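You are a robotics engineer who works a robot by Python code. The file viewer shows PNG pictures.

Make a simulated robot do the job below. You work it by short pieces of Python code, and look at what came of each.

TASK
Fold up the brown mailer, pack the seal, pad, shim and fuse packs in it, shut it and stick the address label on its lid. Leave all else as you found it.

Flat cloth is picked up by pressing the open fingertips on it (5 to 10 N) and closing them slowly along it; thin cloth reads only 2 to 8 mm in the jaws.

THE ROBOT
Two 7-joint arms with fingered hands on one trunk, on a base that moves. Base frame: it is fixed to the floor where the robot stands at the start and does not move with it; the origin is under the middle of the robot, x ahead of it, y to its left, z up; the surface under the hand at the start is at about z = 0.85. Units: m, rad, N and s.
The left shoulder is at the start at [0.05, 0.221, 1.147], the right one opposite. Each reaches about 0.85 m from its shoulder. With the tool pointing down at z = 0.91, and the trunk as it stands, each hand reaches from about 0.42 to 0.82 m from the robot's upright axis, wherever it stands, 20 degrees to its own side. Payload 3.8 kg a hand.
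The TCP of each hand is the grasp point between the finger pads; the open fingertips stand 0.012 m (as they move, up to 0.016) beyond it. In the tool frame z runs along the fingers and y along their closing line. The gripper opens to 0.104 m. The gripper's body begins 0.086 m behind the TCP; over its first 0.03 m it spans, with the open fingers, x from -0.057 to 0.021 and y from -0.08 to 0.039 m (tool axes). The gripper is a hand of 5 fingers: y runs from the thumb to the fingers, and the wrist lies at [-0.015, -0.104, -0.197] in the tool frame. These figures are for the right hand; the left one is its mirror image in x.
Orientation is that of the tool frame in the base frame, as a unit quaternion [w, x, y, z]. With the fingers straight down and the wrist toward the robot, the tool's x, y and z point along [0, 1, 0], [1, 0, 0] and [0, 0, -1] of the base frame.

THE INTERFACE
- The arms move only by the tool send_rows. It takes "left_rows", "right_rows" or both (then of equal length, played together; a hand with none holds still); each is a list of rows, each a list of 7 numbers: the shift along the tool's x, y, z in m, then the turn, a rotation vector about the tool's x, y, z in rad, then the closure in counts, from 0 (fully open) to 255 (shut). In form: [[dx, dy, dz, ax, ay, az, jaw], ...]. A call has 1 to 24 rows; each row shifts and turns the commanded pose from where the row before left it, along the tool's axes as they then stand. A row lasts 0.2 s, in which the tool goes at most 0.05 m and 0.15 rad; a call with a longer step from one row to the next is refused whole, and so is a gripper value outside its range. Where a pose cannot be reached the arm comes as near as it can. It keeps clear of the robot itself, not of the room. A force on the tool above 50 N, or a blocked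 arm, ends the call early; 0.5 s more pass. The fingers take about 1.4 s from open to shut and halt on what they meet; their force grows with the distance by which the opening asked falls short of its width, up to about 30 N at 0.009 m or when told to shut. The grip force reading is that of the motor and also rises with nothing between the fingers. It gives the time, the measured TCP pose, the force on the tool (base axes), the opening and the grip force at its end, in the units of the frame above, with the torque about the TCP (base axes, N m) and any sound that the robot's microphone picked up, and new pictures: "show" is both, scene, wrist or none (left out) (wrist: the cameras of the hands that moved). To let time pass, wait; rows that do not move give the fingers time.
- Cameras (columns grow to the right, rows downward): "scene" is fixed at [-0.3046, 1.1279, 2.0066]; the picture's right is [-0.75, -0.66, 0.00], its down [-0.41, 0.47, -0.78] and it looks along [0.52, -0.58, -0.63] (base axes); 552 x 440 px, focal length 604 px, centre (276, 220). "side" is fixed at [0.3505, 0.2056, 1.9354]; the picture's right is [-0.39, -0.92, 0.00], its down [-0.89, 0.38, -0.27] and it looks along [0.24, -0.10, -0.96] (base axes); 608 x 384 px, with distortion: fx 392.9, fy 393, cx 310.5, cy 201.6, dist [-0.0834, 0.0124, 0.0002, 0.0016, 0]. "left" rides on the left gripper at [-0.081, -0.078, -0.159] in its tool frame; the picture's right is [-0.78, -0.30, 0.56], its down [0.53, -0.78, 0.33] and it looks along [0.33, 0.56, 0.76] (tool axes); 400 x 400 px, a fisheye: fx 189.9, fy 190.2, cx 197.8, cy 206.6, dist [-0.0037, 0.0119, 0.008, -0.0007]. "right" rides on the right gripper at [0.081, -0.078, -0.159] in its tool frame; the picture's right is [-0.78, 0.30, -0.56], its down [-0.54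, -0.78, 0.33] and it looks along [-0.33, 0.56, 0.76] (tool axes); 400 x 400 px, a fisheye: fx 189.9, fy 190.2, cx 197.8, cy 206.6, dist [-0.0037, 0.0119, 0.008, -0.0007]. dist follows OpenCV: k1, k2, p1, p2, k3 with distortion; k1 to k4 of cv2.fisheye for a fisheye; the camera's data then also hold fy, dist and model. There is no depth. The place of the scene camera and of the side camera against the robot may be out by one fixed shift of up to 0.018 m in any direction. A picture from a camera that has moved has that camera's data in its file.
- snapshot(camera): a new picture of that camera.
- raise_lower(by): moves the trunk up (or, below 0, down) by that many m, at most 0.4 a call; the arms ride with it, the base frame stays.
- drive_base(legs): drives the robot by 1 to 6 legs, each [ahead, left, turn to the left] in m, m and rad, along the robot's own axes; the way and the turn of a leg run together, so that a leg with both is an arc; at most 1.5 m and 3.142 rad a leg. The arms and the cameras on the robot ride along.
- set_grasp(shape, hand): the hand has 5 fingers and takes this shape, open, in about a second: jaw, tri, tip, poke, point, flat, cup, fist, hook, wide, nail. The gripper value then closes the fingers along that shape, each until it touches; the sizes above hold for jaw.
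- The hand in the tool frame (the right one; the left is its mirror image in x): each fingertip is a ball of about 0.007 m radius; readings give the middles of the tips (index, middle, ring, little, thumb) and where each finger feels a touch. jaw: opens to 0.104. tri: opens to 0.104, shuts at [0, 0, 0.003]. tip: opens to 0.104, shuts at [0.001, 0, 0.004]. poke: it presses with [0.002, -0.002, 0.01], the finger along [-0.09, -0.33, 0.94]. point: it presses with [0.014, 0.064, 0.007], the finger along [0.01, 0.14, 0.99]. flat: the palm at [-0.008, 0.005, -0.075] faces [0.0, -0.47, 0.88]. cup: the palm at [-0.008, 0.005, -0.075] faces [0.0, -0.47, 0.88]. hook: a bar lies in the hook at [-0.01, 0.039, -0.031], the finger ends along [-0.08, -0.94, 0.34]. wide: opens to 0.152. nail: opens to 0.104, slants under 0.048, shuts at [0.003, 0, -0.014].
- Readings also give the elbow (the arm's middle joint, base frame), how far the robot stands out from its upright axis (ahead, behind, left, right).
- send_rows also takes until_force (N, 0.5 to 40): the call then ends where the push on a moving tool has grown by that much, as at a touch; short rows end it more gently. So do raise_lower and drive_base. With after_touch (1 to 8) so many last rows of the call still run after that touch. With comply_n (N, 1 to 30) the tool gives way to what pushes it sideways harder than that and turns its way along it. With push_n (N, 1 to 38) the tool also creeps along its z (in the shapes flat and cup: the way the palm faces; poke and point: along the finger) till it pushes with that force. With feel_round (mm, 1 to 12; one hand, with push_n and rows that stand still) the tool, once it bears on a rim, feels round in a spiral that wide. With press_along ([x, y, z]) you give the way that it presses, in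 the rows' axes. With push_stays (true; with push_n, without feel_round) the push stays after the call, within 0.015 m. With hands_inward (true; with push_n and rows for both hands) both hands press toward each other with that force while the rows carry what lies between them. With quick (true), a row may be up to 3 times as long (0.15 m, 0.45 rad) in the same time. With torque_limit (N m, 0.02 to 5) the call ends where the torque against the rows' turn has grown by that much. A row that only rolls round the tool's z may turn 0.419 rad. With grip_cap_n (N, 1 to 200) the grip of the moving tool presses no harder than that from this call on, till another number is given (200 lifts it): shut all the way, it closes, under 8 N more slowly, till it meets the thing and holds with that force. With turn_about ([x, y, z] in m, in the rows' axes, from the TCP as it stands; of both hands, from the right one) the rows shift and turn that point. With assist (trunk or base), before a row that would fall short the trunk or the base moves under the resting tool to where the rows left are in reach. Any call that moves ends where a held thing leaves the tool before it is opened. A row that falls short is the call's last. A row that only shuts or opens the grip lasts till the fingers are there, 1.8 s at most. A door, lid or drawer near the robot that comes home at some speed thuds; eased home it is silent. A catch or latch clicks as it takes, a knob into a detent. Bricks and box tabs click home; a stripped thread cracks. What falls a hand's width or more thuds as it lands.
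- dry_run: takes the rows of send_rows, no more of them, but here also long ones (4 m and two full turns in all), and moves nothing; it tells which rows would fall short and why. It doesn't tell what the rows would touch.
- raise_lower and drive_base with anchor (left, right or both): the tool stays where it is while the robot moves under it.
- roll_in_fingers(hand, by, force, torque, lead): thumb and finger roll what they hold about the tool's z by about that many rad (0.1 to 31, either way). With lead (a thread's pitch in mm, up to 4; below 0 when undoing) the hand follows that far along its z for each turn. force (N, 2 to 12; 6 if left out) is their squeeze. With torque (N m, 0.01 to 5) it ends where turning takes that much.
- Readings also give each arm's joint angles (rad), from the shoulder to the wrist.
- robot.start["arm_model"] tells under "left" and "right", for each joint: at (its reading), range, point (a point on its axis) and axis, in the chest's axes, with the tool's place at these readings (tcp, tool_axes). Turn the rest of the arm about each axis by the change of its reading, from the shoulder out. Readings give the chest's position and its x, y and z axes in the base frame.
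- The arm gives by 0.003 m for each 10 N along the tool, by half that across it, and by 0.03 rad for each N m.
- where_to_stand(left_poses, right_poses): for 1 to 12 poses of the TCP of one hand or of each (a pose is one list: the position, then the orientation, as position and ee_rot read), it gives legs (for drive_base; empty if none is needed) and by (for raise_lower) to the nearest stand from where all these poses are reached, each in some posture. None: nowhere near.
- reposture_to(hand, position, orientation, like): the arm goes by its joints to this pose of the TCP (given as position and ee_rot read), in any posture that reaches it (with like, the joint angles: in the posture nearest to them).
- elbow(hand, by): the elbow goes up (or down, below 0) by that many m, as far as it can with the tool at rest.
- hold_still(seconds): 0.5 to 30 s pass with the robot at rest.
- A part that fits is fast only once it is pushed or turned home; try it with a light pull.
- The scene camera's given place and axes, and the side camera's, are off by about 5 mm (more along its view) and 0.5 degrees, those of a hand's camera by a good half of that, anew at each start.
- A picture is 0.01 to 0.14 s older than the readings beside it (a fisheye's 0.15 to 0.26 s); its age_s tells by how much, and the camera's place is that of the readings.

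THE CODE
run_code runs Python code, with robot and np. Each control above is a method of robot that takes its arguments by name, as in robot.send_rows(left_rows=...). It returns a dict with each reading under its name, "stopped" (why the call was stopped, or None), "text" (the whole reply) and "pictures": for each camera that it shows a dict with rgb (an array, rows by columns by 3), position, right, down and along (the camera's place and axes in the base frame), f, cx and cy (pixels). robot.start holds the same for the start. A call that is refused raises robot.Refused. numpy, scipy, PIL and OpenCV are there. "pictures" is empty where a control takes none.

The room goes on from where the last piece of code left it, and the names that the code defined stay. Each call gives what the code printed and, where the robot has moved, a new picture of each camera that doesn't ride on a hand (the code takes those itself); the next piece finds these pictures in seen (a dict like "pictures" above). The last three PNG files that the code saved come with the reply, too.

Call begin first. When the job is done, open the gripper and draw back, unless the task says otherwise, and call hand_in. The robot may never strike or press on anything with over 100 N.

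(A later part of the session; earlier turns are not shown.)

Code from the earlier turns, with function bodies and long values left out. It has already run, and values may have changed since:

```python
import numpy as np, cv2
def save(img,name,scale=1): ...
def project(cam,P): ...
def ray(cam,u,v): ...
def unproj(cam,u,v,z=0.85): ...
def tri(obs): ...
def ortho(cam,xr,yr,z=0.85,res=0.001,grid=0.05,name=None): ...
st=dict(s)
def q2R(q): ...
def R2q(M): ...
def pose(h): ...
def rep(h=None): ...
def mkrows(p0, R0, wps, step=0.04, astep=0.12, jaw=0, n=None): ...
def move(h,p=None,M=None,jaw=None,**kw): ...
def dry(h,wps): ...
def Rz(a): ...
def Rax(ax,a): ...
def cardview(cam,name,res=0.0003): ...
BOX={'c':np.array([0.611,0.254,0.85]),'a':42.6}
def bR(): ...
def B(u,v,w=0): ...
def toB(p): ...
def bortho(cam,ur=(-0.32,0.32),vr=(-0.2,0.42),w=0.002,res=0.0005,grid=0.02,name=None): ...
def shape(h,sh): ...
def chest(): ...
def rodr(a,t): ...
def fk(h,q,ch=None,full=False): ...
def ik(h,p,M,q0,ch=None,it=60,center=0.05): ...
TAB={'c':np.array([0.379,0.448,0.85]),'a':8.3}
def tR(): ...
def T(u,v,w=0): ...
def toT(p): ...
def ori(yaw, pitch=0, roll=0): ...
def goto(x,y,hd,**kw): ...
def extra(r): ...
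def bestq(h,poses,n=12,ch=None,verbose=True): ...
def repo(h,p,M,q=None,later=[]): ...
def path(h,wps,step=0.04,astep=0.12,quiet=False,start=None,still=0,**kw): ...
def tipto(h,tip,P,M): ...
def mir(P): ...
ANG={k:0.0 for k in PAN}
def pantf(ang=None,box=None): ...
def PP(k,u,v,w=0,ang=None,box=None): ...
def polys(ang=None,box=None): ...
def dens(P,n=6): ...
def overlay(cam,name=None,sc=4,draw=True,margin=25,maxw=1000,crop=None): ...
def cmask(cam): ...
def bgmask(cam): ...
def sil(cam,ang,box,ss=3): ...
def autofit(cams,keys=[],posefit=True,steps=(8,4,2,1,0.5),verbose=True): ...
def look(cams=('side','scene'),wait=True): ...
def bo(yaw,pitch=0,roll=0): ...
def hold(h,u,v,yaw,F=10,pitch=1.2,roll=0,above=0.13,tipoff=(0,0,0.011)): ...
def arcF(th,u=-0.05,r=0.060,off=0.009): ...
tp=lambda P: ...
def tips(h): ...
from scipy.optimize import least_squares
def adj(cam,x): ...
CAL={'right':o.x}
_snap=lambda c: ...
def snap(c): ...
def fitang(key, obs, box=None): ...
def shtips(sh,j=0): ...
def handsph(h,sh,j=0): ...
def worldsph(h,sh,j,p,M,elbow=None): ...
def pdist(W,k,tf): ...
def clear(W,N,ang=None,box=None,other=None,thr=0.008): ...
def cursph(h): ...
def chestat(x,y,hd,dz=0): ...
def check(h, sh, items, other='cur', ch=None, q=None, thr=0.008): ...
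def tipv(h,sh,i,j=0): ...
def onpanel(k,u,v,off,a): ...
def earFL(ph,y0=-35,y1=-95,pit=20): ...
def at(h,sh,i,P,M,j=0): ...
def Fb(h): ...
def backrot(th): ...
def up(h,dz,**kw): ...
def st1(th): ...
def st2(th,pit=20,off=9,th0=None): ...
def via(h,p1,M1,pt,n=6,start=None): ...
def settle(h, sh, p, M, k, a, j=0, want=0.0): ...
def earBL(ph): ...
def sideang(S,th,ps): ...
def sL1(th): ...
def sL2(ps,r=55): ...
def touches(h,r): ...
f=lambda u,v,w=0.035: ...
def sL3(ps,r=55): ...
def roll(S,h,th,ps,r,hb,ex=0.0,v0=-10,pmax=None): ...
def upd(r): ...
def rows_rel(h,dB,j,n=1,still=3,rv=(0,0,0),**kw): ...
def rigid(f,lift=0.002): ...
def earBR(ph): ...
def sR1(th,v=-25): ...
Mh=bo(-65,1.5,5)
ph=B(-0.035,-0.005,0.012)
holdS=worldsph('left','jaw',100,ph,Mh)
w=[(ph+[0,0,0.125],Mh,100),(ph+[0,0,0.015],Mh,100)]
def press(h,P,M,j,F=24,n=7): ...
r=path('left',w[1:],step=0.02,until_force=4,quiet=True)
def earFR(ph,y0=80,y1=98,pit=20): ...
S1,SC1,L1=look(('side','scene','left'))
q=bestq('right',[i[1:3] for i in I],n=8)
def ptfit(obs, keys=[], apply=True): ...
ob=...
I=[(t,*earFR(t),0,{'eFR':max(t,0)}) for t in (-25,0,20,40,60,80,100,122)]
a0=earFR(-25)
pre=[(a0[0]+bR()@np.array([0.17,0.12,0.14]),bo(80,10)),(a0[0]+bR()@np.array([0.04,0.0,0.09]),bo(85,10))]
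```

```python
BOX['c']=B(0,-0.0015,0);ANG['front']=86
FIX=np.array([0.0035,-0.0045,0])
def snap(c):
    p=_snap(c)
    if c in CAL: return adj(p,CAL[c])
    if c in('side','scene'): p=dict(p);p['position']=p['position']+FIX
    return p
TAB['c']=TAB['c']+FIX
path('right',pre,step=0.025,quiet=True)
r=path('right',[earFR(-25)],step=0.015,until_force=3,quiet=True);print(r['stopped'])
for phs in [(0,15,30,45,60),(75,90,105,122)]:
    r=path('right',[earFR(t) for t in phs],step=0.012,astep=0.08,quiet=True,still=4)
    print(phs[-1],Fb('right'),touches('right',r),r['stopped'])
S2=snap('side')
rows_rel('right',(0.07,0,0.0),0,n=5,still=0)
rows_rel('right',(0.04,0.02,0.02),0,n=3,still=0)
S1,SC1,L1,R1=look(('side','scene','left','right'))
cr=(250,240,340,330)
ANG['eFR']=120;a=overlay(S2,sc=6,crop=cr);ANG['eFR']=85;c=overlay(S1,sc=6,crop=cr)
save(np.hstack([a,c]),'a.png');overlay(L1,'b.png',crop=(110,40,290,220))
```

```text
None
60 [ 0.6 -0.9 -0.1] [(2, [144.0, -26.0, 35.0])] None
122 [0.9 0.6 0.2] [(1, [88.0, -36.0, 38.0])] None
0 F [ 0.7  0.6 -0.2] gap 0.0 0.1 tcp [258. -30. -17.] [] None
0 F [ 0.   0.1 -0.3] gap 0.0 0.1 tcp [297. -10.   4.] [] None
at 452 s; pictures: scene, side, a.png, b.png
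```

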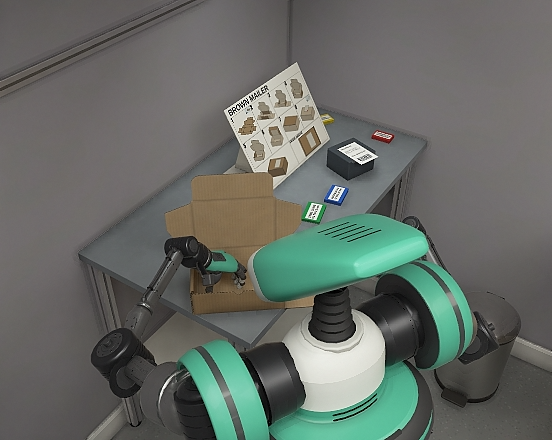

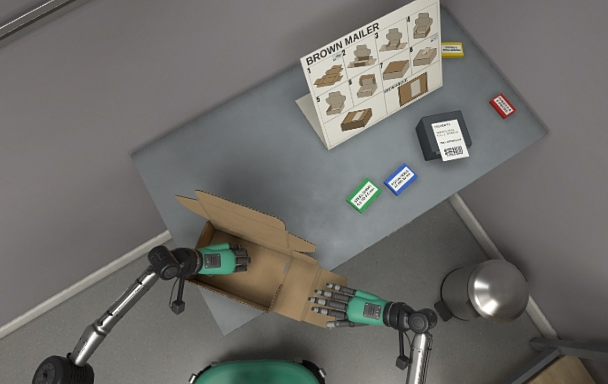

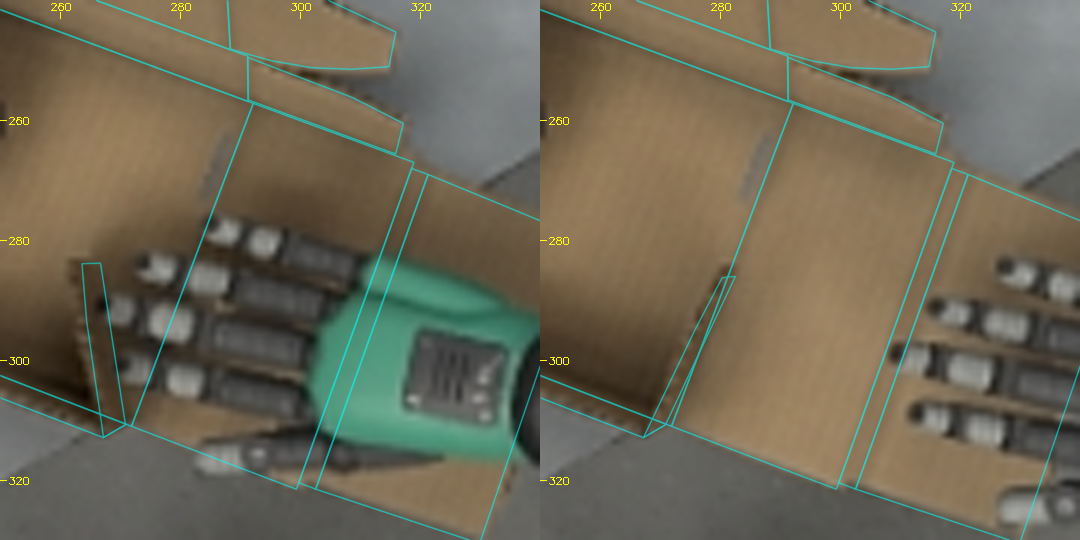

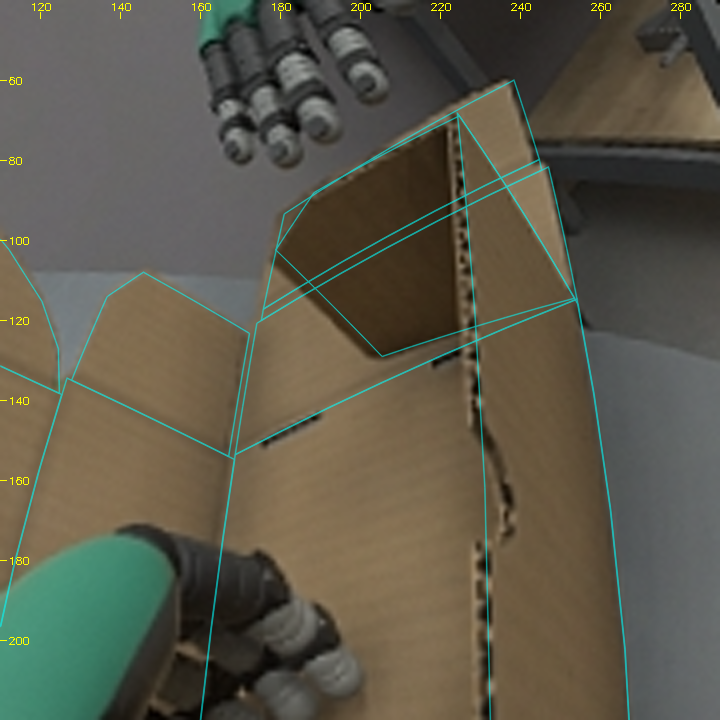

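```python
ANG['eFR']=87
a0=earBR(-20)
pre=[(a0[0]+bR()@np.array([0.07,-0.06,0.015]),bo(98,20)),(a0[0]+bR()@np.array([0.07,0,0.005]),a0[1])]
I=[('p',*w,0,{}) for w in pre]+[(t,*earBR(t),0,{'eBR':max(t,0)}) for t in (-20,0,20,40,60,80,100,124)]
check('right','flat',I,thr=0.012)
txt=dry('right',[i[1:3] for i in I]);print(txt)
if txt.startswith('every'):
    path('right',pre,step=0.025,quiet=True)
    r=path('right',[earBR(-20)],step=0.015,until_force=3,quiet=True);print(r['stopped'])
    for phs in [(0,15,30,45,60),(75,90,105,124)]:
        r=path('right',[earBR(t) for t in phs],step=0.012,astep=0.08,quiet=True,still=4)
        print(phs[-1],Fb('right'),touches('right',r),r['stopped'])
    S2=snap('side')
    rows_rel('right',(0.07,0,0.0),0,n=5,still=0)
    rows_rel('right',(0.04,0.0,0.02),0,n=3,still=0)
    S1,SC1,L1,R1=look(('side','scene','left','right'))
    cr=(250,230,340,320)
    ANG['eBR']=122;a=overlay(S2,sc=6,crop=cr);ANG['eBR']=85;c=overlay(S1,sc=6,crop=cr)
    save(np.hstack([a,c]),'a.png');overlay(L1,'b.png',crop=(110,40,290,220))
```

```text
p ik 0.43 []
p ik 0.36 []
-20 ik 0.48 ['eBR-tip4 10']
0 ik 0.51 ['eBR-tip0 0']
20 ik 0.60 ['eBR-tip0 0']
40 ik 0.70 ['eBR-tip0 0']
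60 ik 0.79 ['eBR-tip0 0']
80 ik 0.85 ['eBR-tip1 0']
100 ik 0.74 ['eBR-tip1 0']
124 ik 0.66 ['eFR-f0 7', 'eBR-tip1 0']
every row is in reach
right fingertips at the last pose, as now bent (base frame): [[0.465, 0.25, 0.891], [0.487, 0.238, 0.893], [0.49, 0.215, 0.89], [0.48, 0.182, 0.895], [0.413, 0.251, 0.903]]
None
60 [0.6 0.2 0.2] [(0, [143.0, 33.0, 43.0])] None
124 [ 0.7 -0.8  0.3] [(1, [88.0, 38.0, 47.0])] None
0 F [ 1.   0.1 -0.2] gap 0.0 0.0 tcp [250.   1. -10.] [] None
0 F [-0.1 -0.1 -0.1] gap 0.0 0.0 tcp [291.   1.  11.] [] None
at 467 s; pictures: scene, side, a.png, b.png
```

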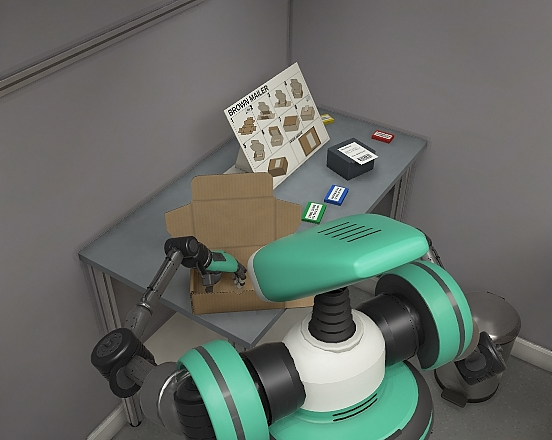

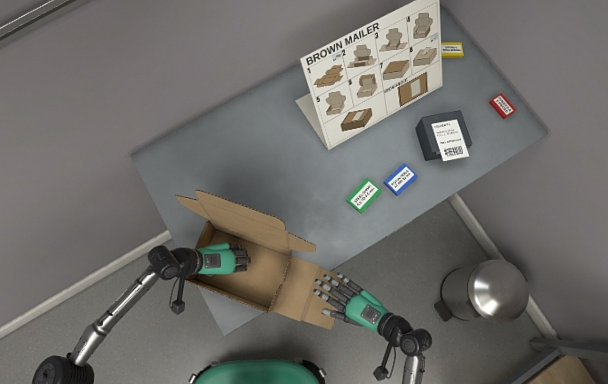

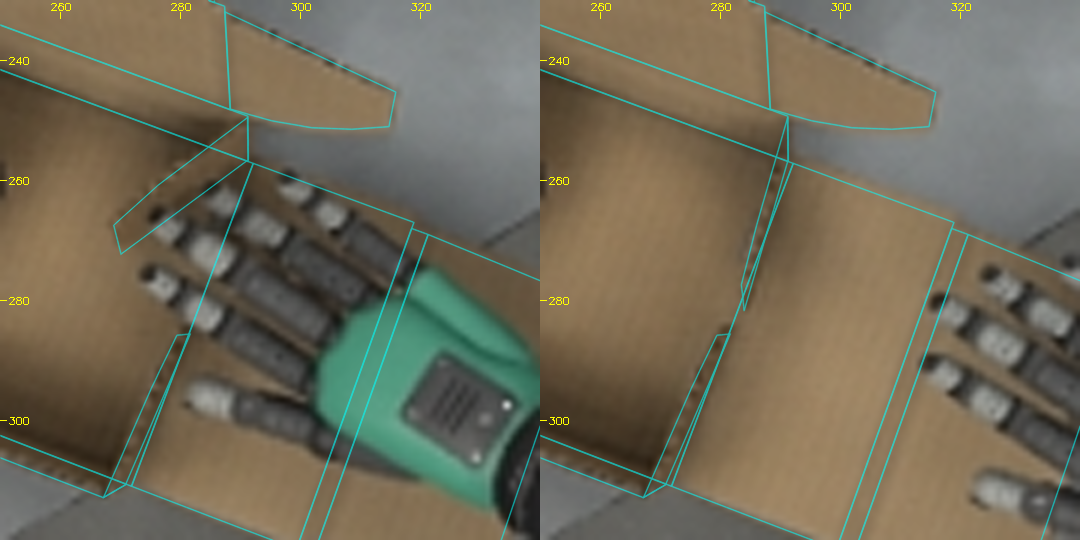

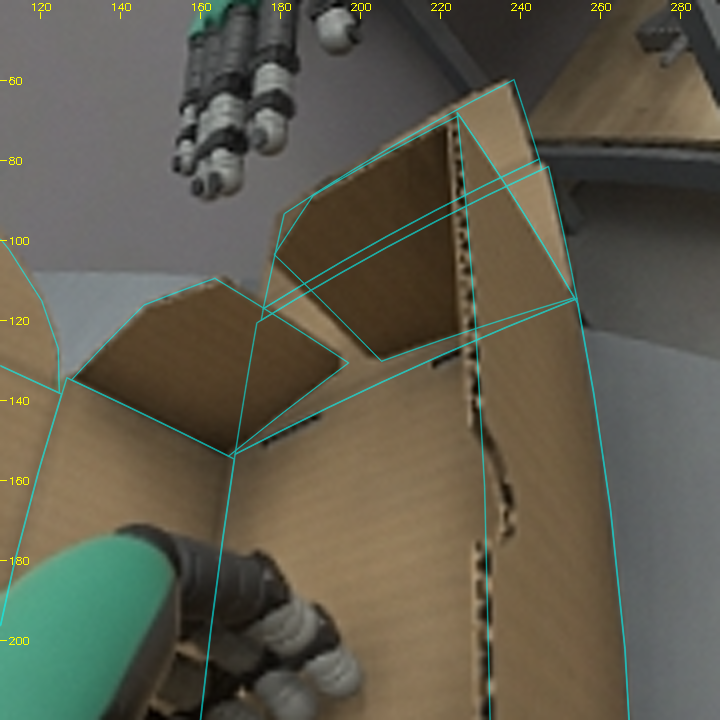

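```python
def sR1(th,v=-35): return at('right','flat',1,onpanel('sR',118.5+66,v*(1-np.clip((th-20)/50,0,1)),9,{'sR':th}),bo(85,45-15*max(th,0)/90))
def sR2(ps,r=55):
    M=bo(85,30-0.3*ps if ps<=88 else 3.6-(ps-88)*0.6)
    return at('right','flat',1,onpanel('iR',205+r,0,9,sideang('R',89,ps)),M)
a0=sR1(-14)
pre=[(a0[0]+bR()@np.array([0.13,0,0.08]),bo(85,35)),(a0[0]+bR()@np.array([0.13,0,0.0]),a0[1])]
I=[('p',*w,0,{}) for w in pre]+[(t,*sR1(t),0,{'sR':max(t,0)}) for t in (-14,0,20,45,70,89)]+[(t,*sR2(t),0,sideang('R',89,t)) for t in (0,25,50,75,100,112)]
check('right','flat',I,thr=0.015)
print(dry('right',[i[1:3] for i in I]))
print(clear(*cursph('left'),dict(ANG,**sideang('R',89,95)),thr=0.03),clear(*cursph('left'),dict(ANG,**sideang('R',89,115)),thr=0.03))
```

```text
p ik 0.47 []
p ik 0.36 []
-14 ik 0.60 ['iR-f2 14']
0 ik 0.59 ['sR-f1 0', 'tR-f1 0', 'iR-f2 -2']
20 ik 0.63 ['sR-tip1 0', 'tR-f1 4', 'iR-f1 7']
45 ik 0.68 ['sR-tip1 1', 'tR-tip1 7', 'iR-f1 11']
70 ik 0.73 ['sR-tip1 0', 'tR-tip1 7', 'iR-tip1 14']
89 ik 0.74 ['eFR-tip1 5', 'eBR-tip1 6', 'sR-tip1 1', 'tR-tip1 7', 'iR-tip1 14']
0 ik 0.60 ['iR-tip1 1']
25 ik 0.55 ['iR-tip1 0']
50 ik 0.54 ['iR-tip1 1']
75 ik 0.55 ['iR-tip1 0']
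100 ik 0.58 ['iR-tip0 0']
112 ik 0.61 ['iR-tip0 -1']
every row is in reach
right fingertips at the last pose, as now bent (base frame): [[0.468, 0.299, 0.929], [0.489, 0.287, 0.922], [0.495, 0.265, 0.925], [0.497, 0.235, 0.942], [0.423, 0.297, 0.959]]
['floor-tip0 1', 'front-th 25', 'back-tip3 28', 'eFL-th 15', 'sL-th 18', 'tL-th 13', 'iR-f0 24', 'iL-th 10', 'TABLE-tip0 3'] ['floor-tip0 1', 'front-th 25', 'back-tip3 28', 'eFL-th 15', 'sL-th 18', 'tL-th 13', 'iR-f0 17', 'iL-th 10', 'TABLE-tip0 3']
at 467 s; pictures: scene, side
```

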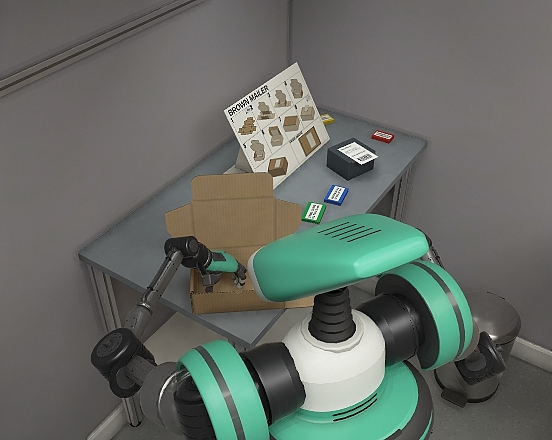

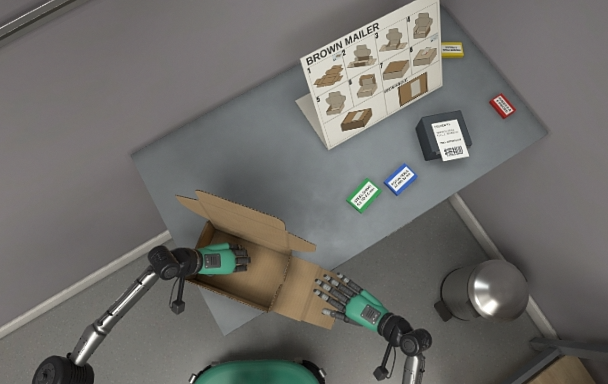

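```python
path('right',pre,step=0.025,quiet=True)
r=path('right',[sR1(-14)],step=0.015,until_force=3,quiet=True);print(r['stopped'],tips('right')[1])
for ths in [(0,10,20,32,45),(57,70,80,88)]:
    r=path('right',[sR1(t) for t in ths],step=0.012,astep=0.08,quiet=True,still=3)
    print(ths[-1],Fb('right'),touches('right',r),r['stopped'])
L2=snap('left')
r=path('right',[sR2(t) for t in (0,12,25,38,50)],step=0.012,astep=0.08,quiet=True,still=3);print(Fb('right'),touches('right',r),r['stopped'])
L1=snap('left')
cr=(90,10,290,210)
ANG.update(sideang('R',88,0));a=overlay(L2,crop=cr,sc=3.5);ANG.update(sideang('R',89,50));b=overlay(L1,crop=cr,sc=3.5);save(np.hstack([a,b]),'a.png')
```

```text
None [ 0.18   -0.0347 -0.0237]
45 [ 1.   0.  -1.7] [(1, [164.0, -18.0, 48.0])] None
88 [ 1.3 -0.1 -0.6] [(1, [122.0, -2.0, 71.0])] None
[ 2.  -0.2  0.8] [(1, [78.0, 1.0, 128.0])] None
at 484 s; pictures: scene, side, a.png
```

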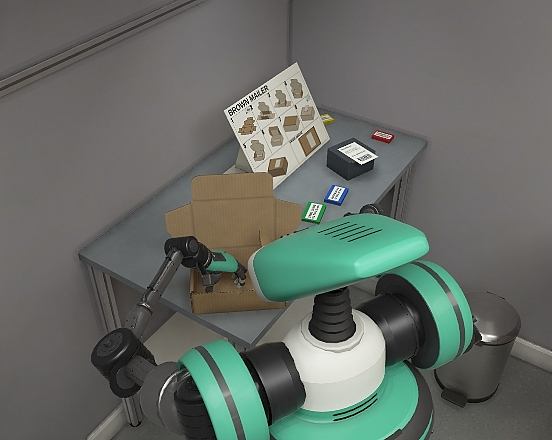

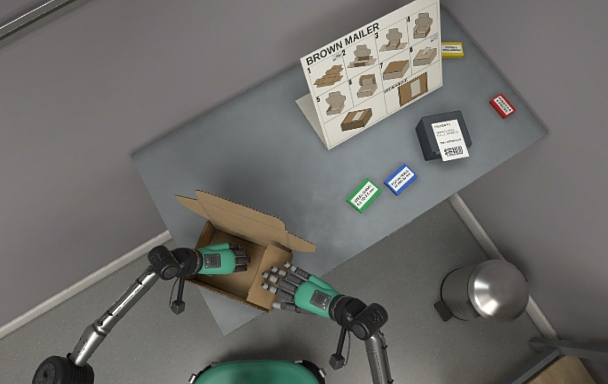

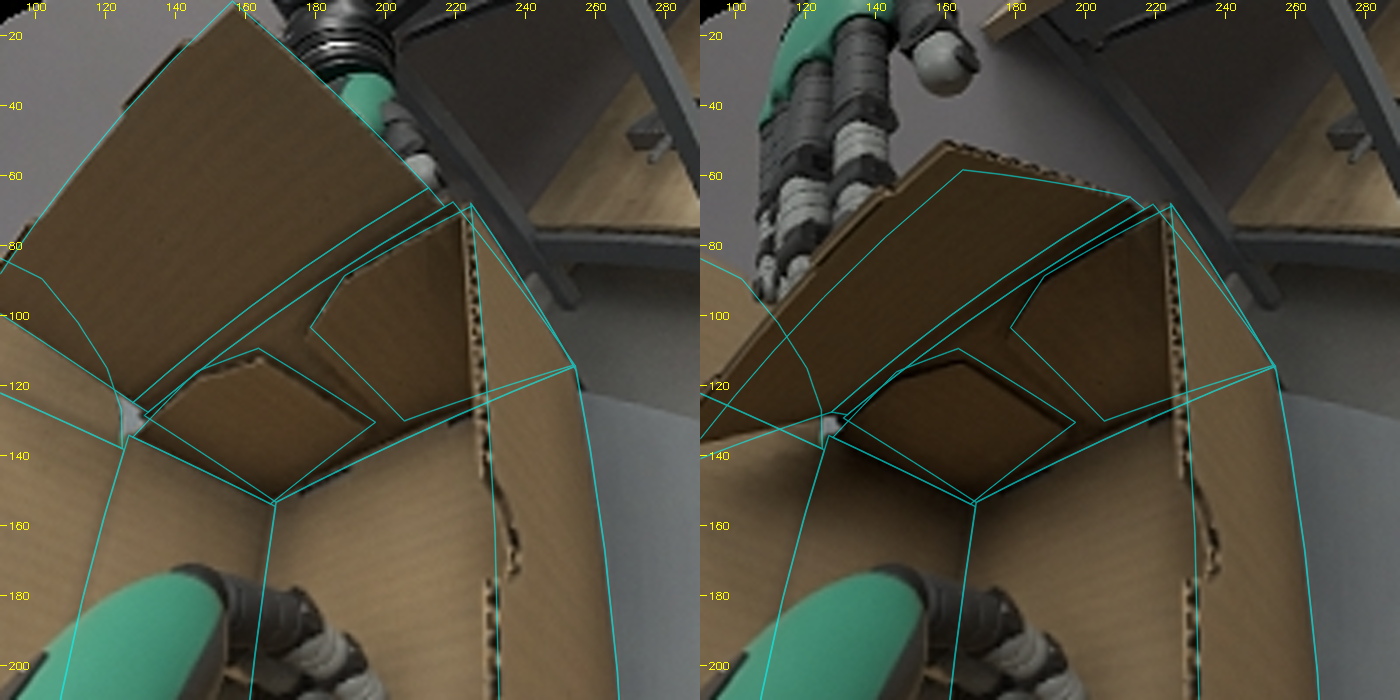

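```python
r=path('right',[sR2(t) for t in (62,75,88,100,112)],step=0.012,astep=0.08,quiet=True,still=5);print(Fb('right'),touches('right',r),r['stopped'])
L2=snap('left')
path('right',[sR2(t) for t in (88,60,30,0)],step=0.015,astep=0.1,quiet=True)
rows_rel('right',(0.09,0,0.02),0,n=5,still=0)
shape('right','jaw')
ANG.update(sideang('R',67,60))
S1,SC1,L1,R1=look(('side','scene','left','right'))
a=overlay(L2,crop=cr,sc=3.5,draw=False);b=overlay(L1,crop=cr,sc=3.5);save(np.hstack([a,b]),'a.png');overlay(R1,'b.png')
SEQ=[(67,60,50,55,14),(67,60,50,55,2),(78,72,50,55,0),(88,86,50,55,0),(89,103,48,52,0),(89,120,46,48,0),(89,137,46,44,0),(89,152,48,37,0),(89,164,54,27,0)]
I=[(x,*roll('R','right',*x)) for x in SEQ]
for i in I: print(i[0],toB(i[1]).round(3),round(np.degrees(np.arcsin(i[2][2,1]))),i[3])
pre=(I[0][1]-0.06*I[0][2][:,2],I[0][2],I[0][3])
check('right','jaw',[('p',*pre,{})]+I,thr=0.008)
print(dry('right',[pre]+[i[1:4] for i in I]))
```

```text
[-0.8  0.1  2.2] [(1, [60.0, -1.0, 68.0])] None
0 F [ 0.5 -0.6  0.4] gap 0.0 0.0 tcp [301. -18.  92.] [] None
(67, 60, 50, 55, 14) [ 0.152 -0.01   0.089] 75 54
(67, 60, 50, 55, 2) [ 0.141 -0.01   0.088] 74 83
(78, 72, 50, 55, 0) [ 0.118 -0.01   0.087] 54 94
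(88, 86, 50, 55, 0) [ 0.1  -0.01  0.08] 35 102
(89, 103, 48, 52, 0) [ 0.098 -0.01   0.071] 25 117
(89, 120, 46, 48, 0) [ 0.099 -0.01   0.062] 18 135
(89, 137, 46, 44, 0) [ 0.102 -0.01   0.053] 11 155
(89, 152, 48, 37, 0) [ 0.105 -0.01   0.044] 7 174
(89, 164, 54, 27, 0) [ 0.108 -0.01   0.033] 5 192
p ik 0.44 []
(67, 60, 50, 55, 14) ik 0.52 []
(67, 60, 50, 55, 2) ik 0.55 ['sR-tip4 3', 'iR-tip1 1']
(78, 72, 50, 55, 0) ik 0.71 ['sR-tip4 1', 'iR-tip1 -1']
(88, 86, 50, 55, 0) ik 0.71 ['eFR-tip4 1', 'sR-tip4 1', 'iR-tip1 -1']
(89, 103, 48, 52, 0) ik 0.69 ['eFR-tip4 0', 'sR-tip4 0', 'iR-tip0 -1']
(89, 120, 46, 48, 0) ik 0.69 ['eFR-tip4 0', 'sR-tip4 0', 'iR-tip0 -1']
(89, 137, 46, 44, 0) ik 0.70 ['eFR-tip4 0', 'sR-tip4 0', 'iR-tip0 -1']
(89, 152, 48, 37, 0) ik 0.71 ['eFR-tip4 0', 'sR-tip4 1', 'iR-tip0 -1']
(89, 164, 54, 27, 0) ik 0.72 ['eFR-tip4 0', 'sR-tip4 0', 'iR-tip0 -1']
every row is in reach
right fingertips at the last pose, as now bent (base frame): [[0.482, 0.307, 0.885], [0.494, 0.295, 0.884], [0.507, 0.284, 0.888], [0.515, 0.27, 0.906], [0.405, 0.216, 0.876]]
at 492 s; pictures: scene, side, a.png, b.png
```

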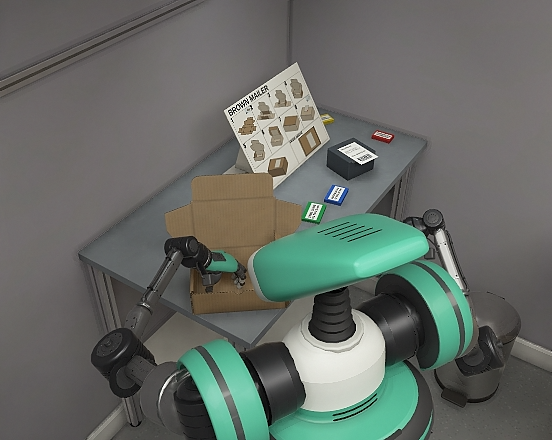

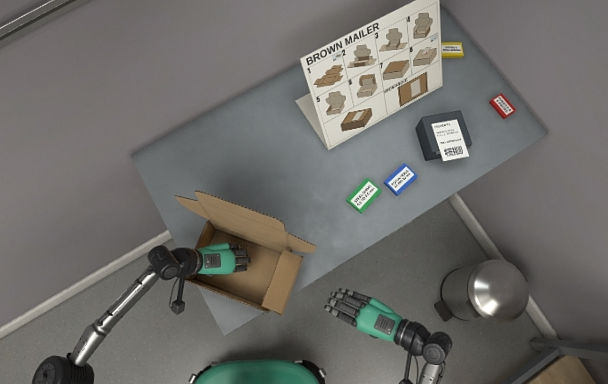

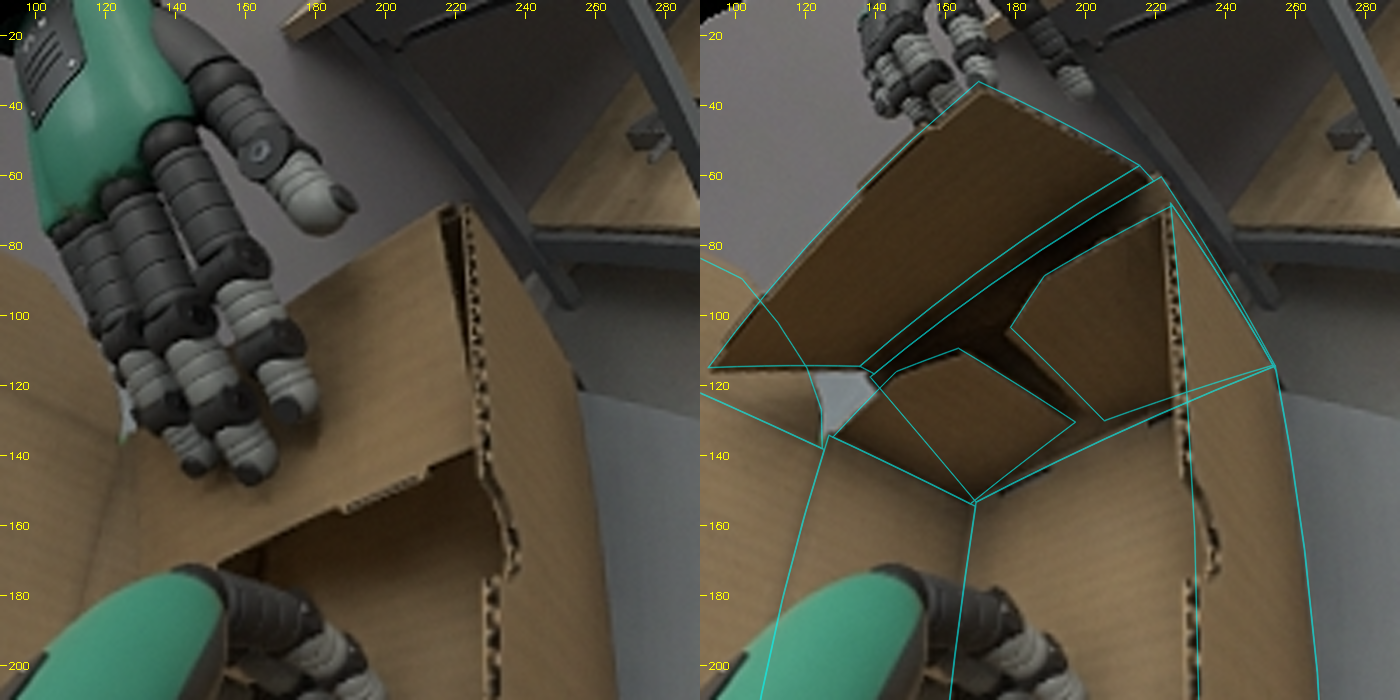

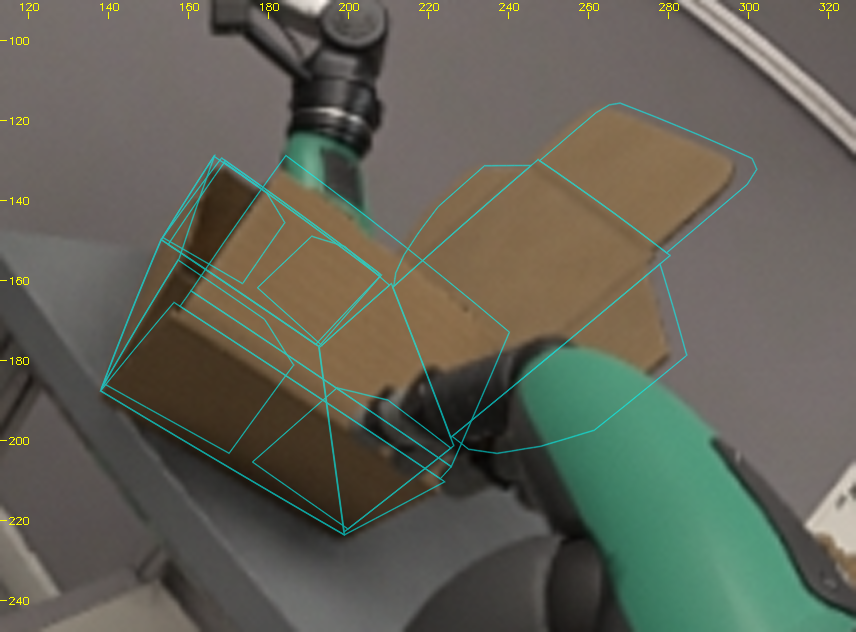

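```python
CAL={}
path('right',[pre],step=0.025,quiet=True,still=2)
ok=True
for i in I:
    r=path('right',[i[1:4]],step=0.006,astep=0.07,quiet=True,still=2)
    print(i[0],Fb('right'),st['right_finger_gap'],st['right_gripper_force'],touches('right',r),r['stopped'])
    if r['stopped'] or np.linalg.norm(Fb('right'))>12: ok=False;break
if ok:
    r=path('right',[(B(0.109,-0.01,0.023),bo(90,2),202)],step=0.004,quiet=True,still=2);print(Fb('right'),touches('right',r))
L1=snap('left');save(L1['rgb'][40:200,110:270],'r1.png',5)
```

```text
(67, 60, 50, 55, 14) [ 0.2 -0.2  0. ] 0.0827 0.0 [] None
(67, 60, 50, 55, 2) [-0.1 -0.1  0.1] 0.0702 0.1 [] None
(78, 72, 50, 55, 0) [0.3 0.  0.4] 0.066 0.0 [] None
(88, 86, 50, 55, 0) [0.5 0.2 0.8] 0.0643 0.2 [(1, [58.0, 1.0, 91.0])] None
(89, 103, 48, 52, 0) [0.1 0.3 1.1] 0.0569 0.0 [(1, [62.0, 1.0, 75.0])] None
(89, 120, 46, 48, 0) [ 0.1 -0.7  2.4] 0.0425 1.4 [(0, [74.0, -15.0, 63.0]), (1, [71.0, 4.0, 62.0]), (2, [78.0, 19.0, 65.0]), (4, [119.0, -9.0, 51.0])] None
(89, 137, 46, 44, 0) [0.2 0.4 4. ] 0.0384 1.8 [(0, [79.0, -17.0, 51.0]), (1, [79.0, 1.0, 51.0]), (2, [81.0, 17.0, 54.0]), (4, [119.0, -10.0, 46.0])] None
(89, 152, 48, 37, 0) [0.4 0.6 2.1] 0.0311 2.9 [(0, [87.0, -17.0, 40.0]), (1, [87.0, -1.0, 41.0]), (4, [116.0, -11.0, 39.0])] None
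(89, 164, 54, 27, 0) [ 0.3 -1.8  8.6] 0.0265 2.5 [(0, [93.0, -15.0, 31.0]), (1, [93.0, 3.0, 32.0]), (2, [94.0, 19.0, 35.0]), (4, [117.0, -9.0, 30.0])] None
[-1.7  1.2 18.2] [(0, [93.0, -14.0, 26.0]), (1, [93.0, 3.0, 26.0]), (2, [94.0, 18.0, 29.0]), (3, [98.0, 33.0, 42.0]), (4, [118.0, -8.0, 27.0])]
at 509 s; pictures: scene, side, r1.png
```

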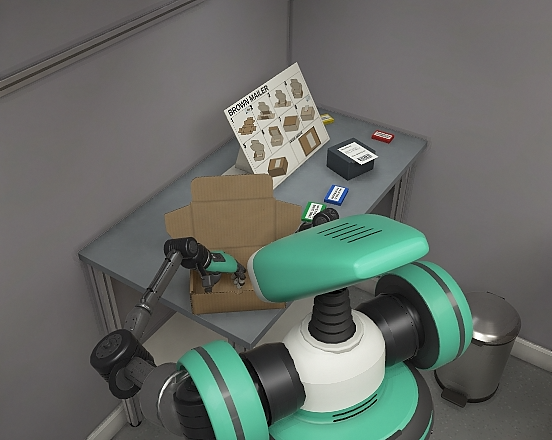

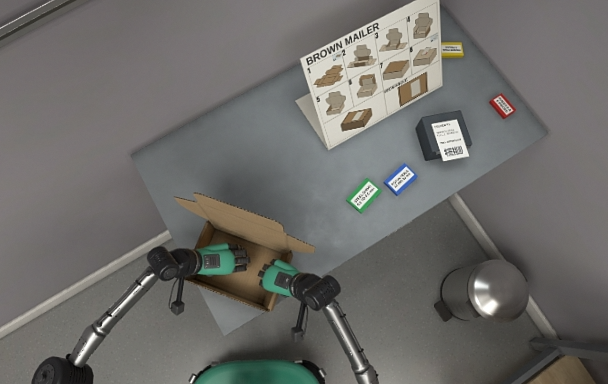

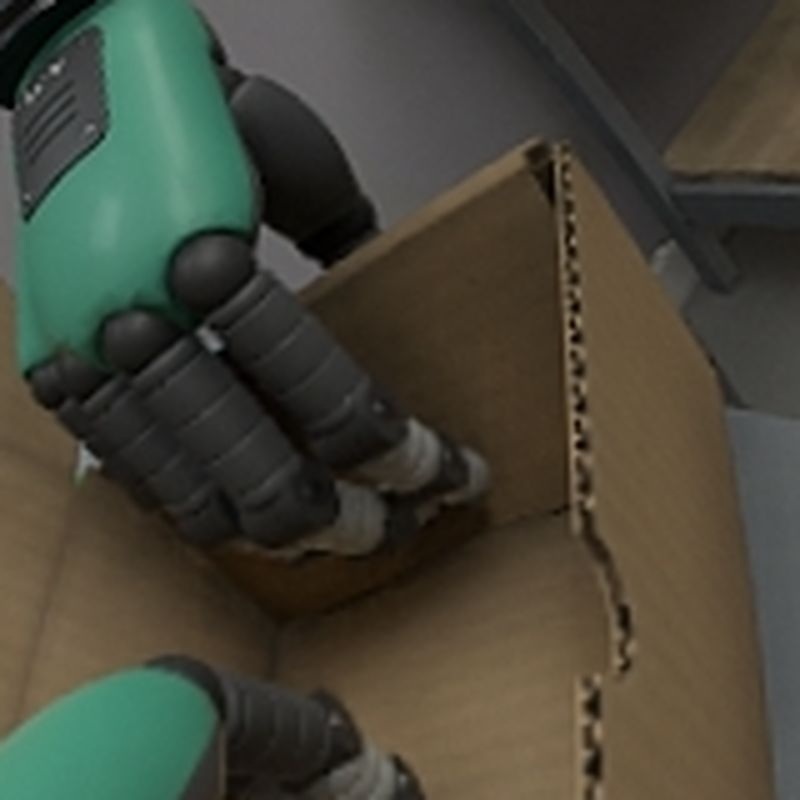

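```python
r=rows_rel('right',(0,0,0.001),180)
r=rows_rel('right',(0.001,0,0),225)
r=rows_rel('right',(0.002,0,0),255,still=5);extra(r)
L1=snap('left');save(L1['rgb'][40:200,110:270],'r1.png',5)
```

```text
180 F [-3.5  0.7  4.9] gap 0.0281 0.0 tcp [108. -10.  23.] [(0, [89.0, -16.0, 19.0]), (1, [90.0, 1.0, 19.0]), (2, [91.0, 17.0, 21.0])] None
225 F [ 1.6 -0.3  1.2] gap 0.019 28.1 tcp [116. -10.  19.] [(0, [108.0, -16.0, 19.0]), (1, [108.0, 0.0, 19.0]), (4, [119.0, -10.0, 20.0])] None
255 F [ 5.8 -1.1  0.2] gap 0.0132 29.8 tcp [116. -10.  21.] [(0, [108.0, -15.0, 19.0]), (1, [108.0, 0.0, 19.0]), (2, [106.0, 18.0, 22.0]), (3, [107.0, 32.0, 33.0]), (4, [117.0, -9.0, 20.0])] None
  > left_touch: [[-0.0093, 0.0393, 0.0109], -, -, -, [-0.0013, -0.0473, 0.0107]]
  > right_touch: [[0.0051, 0.0075, 0.0018], [-0.0102, 0.0083, 0.0019], [-0.0279, 0.0096, -0.0013], [-0.0417, 0.0092, -0.0127], [-0.0009, -0.0007, 0.0004]]
  > right joints allow a turn about the tool's z of: [2.443, -2.618]
at 513 s; pictures: scene, side, r1.png
```

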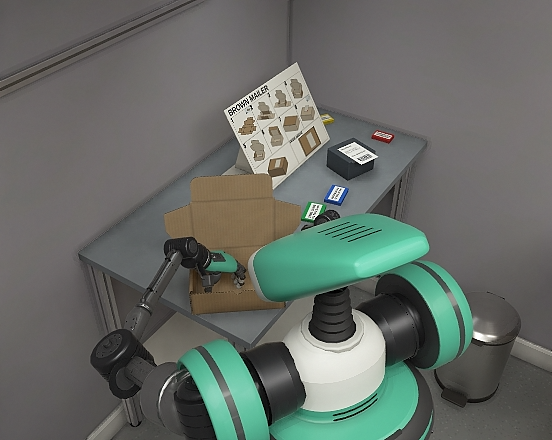

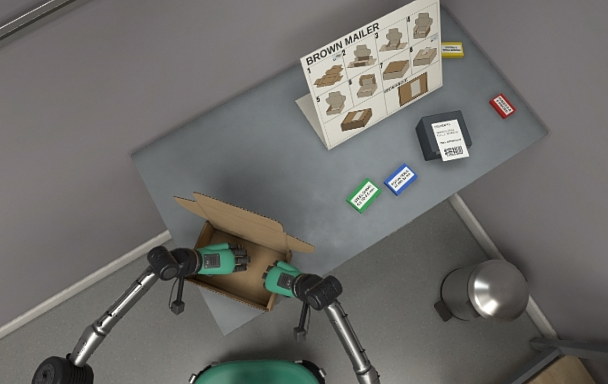

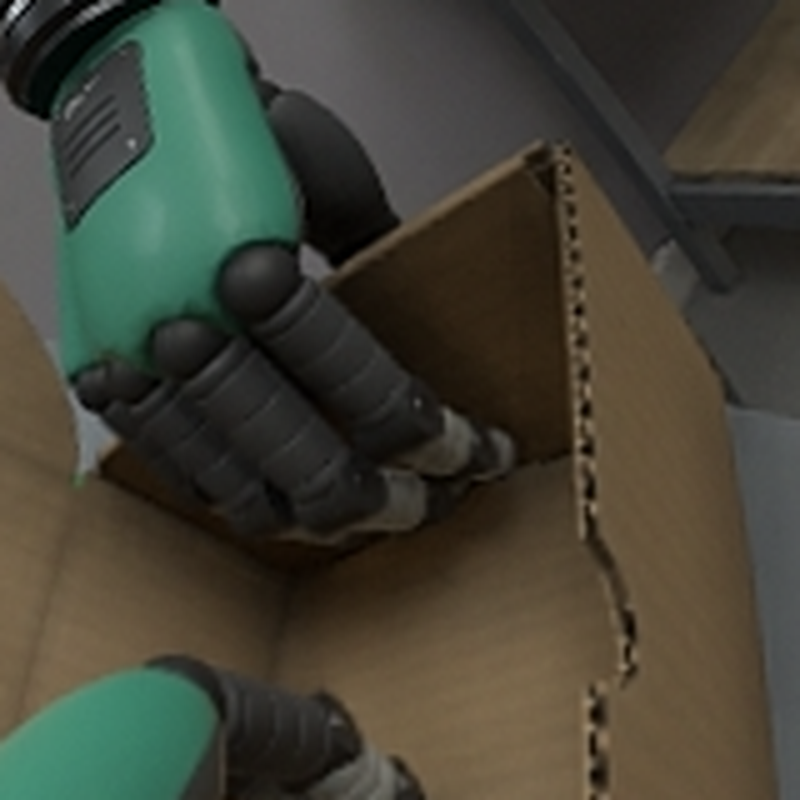

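```python
r=rows_rel('right',(-0.003,0,0),150)
r=rows_rel('right',(0,0,0.11),150,n=6,still=0)
ANG.update(sideang('R',90,180));ANG['eFR']=90;ANG['eBR']=90
upd(robot.hold_still(seconds=2))
S1,SC1,L1,R1=look(('side','scene','left','right'))
save(L1['rgb'][40:200,110:270],'r1.png',5);overlay(R1,'b.png');overlay(S1,'c.png')
```

```text
SOUND> heard: click, click, click, click
150 F [ 1.1 -0.1  0.3] gap 0.0419 0.0 tcp [111. -11.  21.] [] None
150 F [ 0.7  0.7 -0.2] gap 0.0415 0.0 tcp [111.  -9. 131.] [] None
at 519 s; pictures: scene, side, r1.png, b.png, c.png
```

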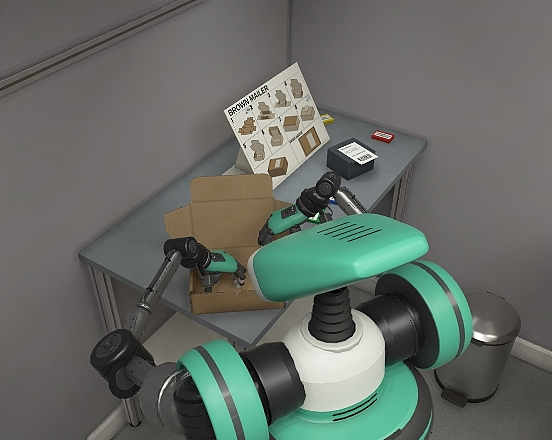

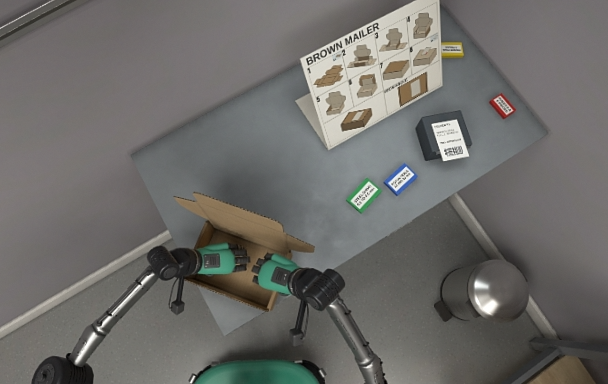

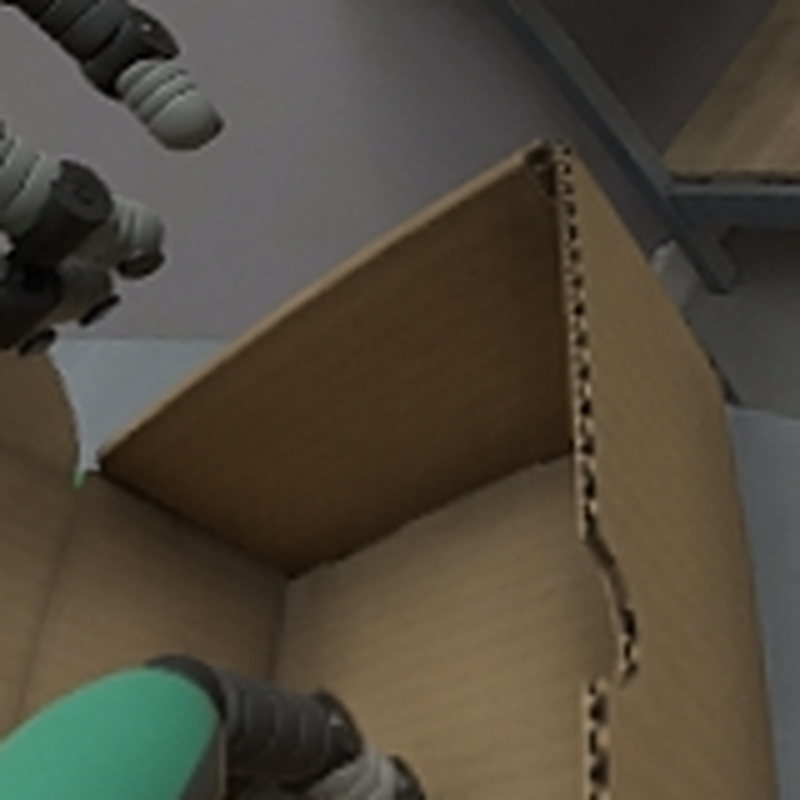

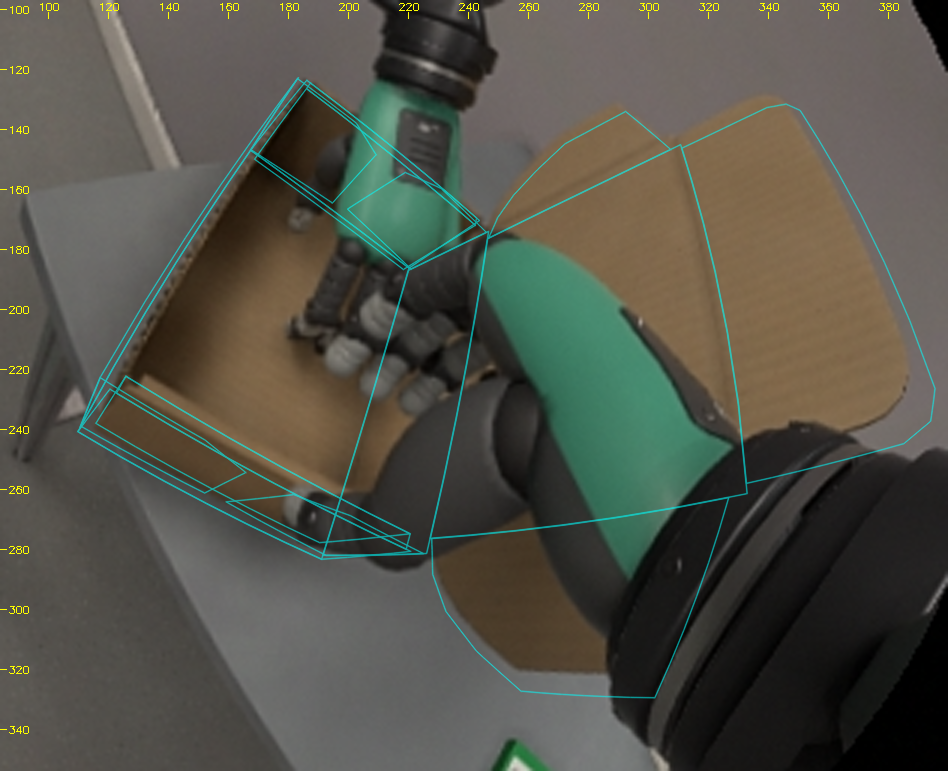

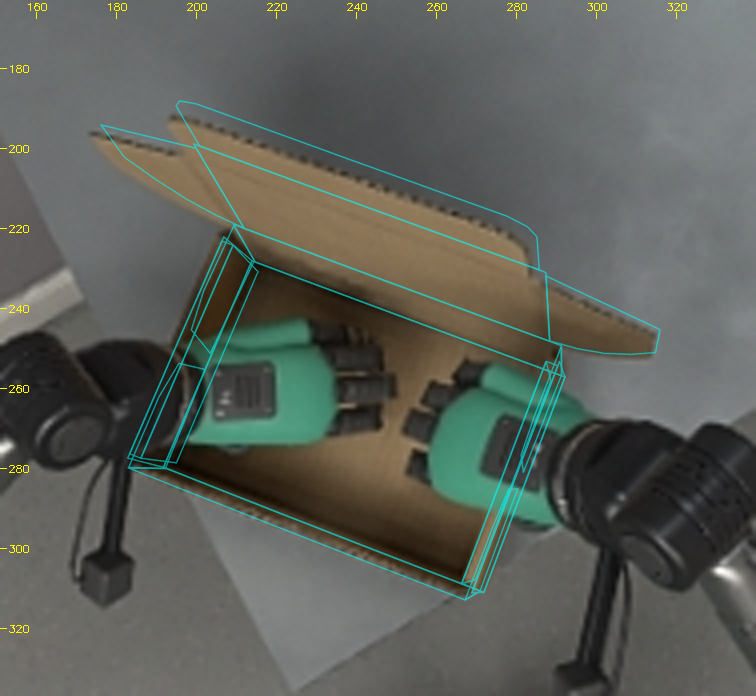

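```python
rows_rel('right',(0.12,-0.03,0.03),150,n=6,still=0)
S1,SC1,L1,R1=look(('side','scene','left','right'))
autofit([S1,SC1],['back','lid'])
overlay(L1,'a.png');overlay(R1,'b.png');overlay(S1,'c.png')
```

```text
150 F [-0.2  0.4  0.5] gap 0.0415 0.2 tcp [231. -42. 160.] [] None
fit 7704->6984 {'c': array([0.5275, 0.3351, 0.85  ]), 'a': np.float64(-42.85879127048109)} T [0.1282 0.1278] {'front': 86, 'back': 83, 'eFR': 90, 'eFL': 90, 'eBR': 90, 'eBL': 90, 'lid': 2, 'sR': 90, 'sL': 90, 'tR': 90, 'tL': 90, 'iR': 90, 'iL': 90}
at 521 s; pictures: scene, side, a.png, b.png, c.png
```

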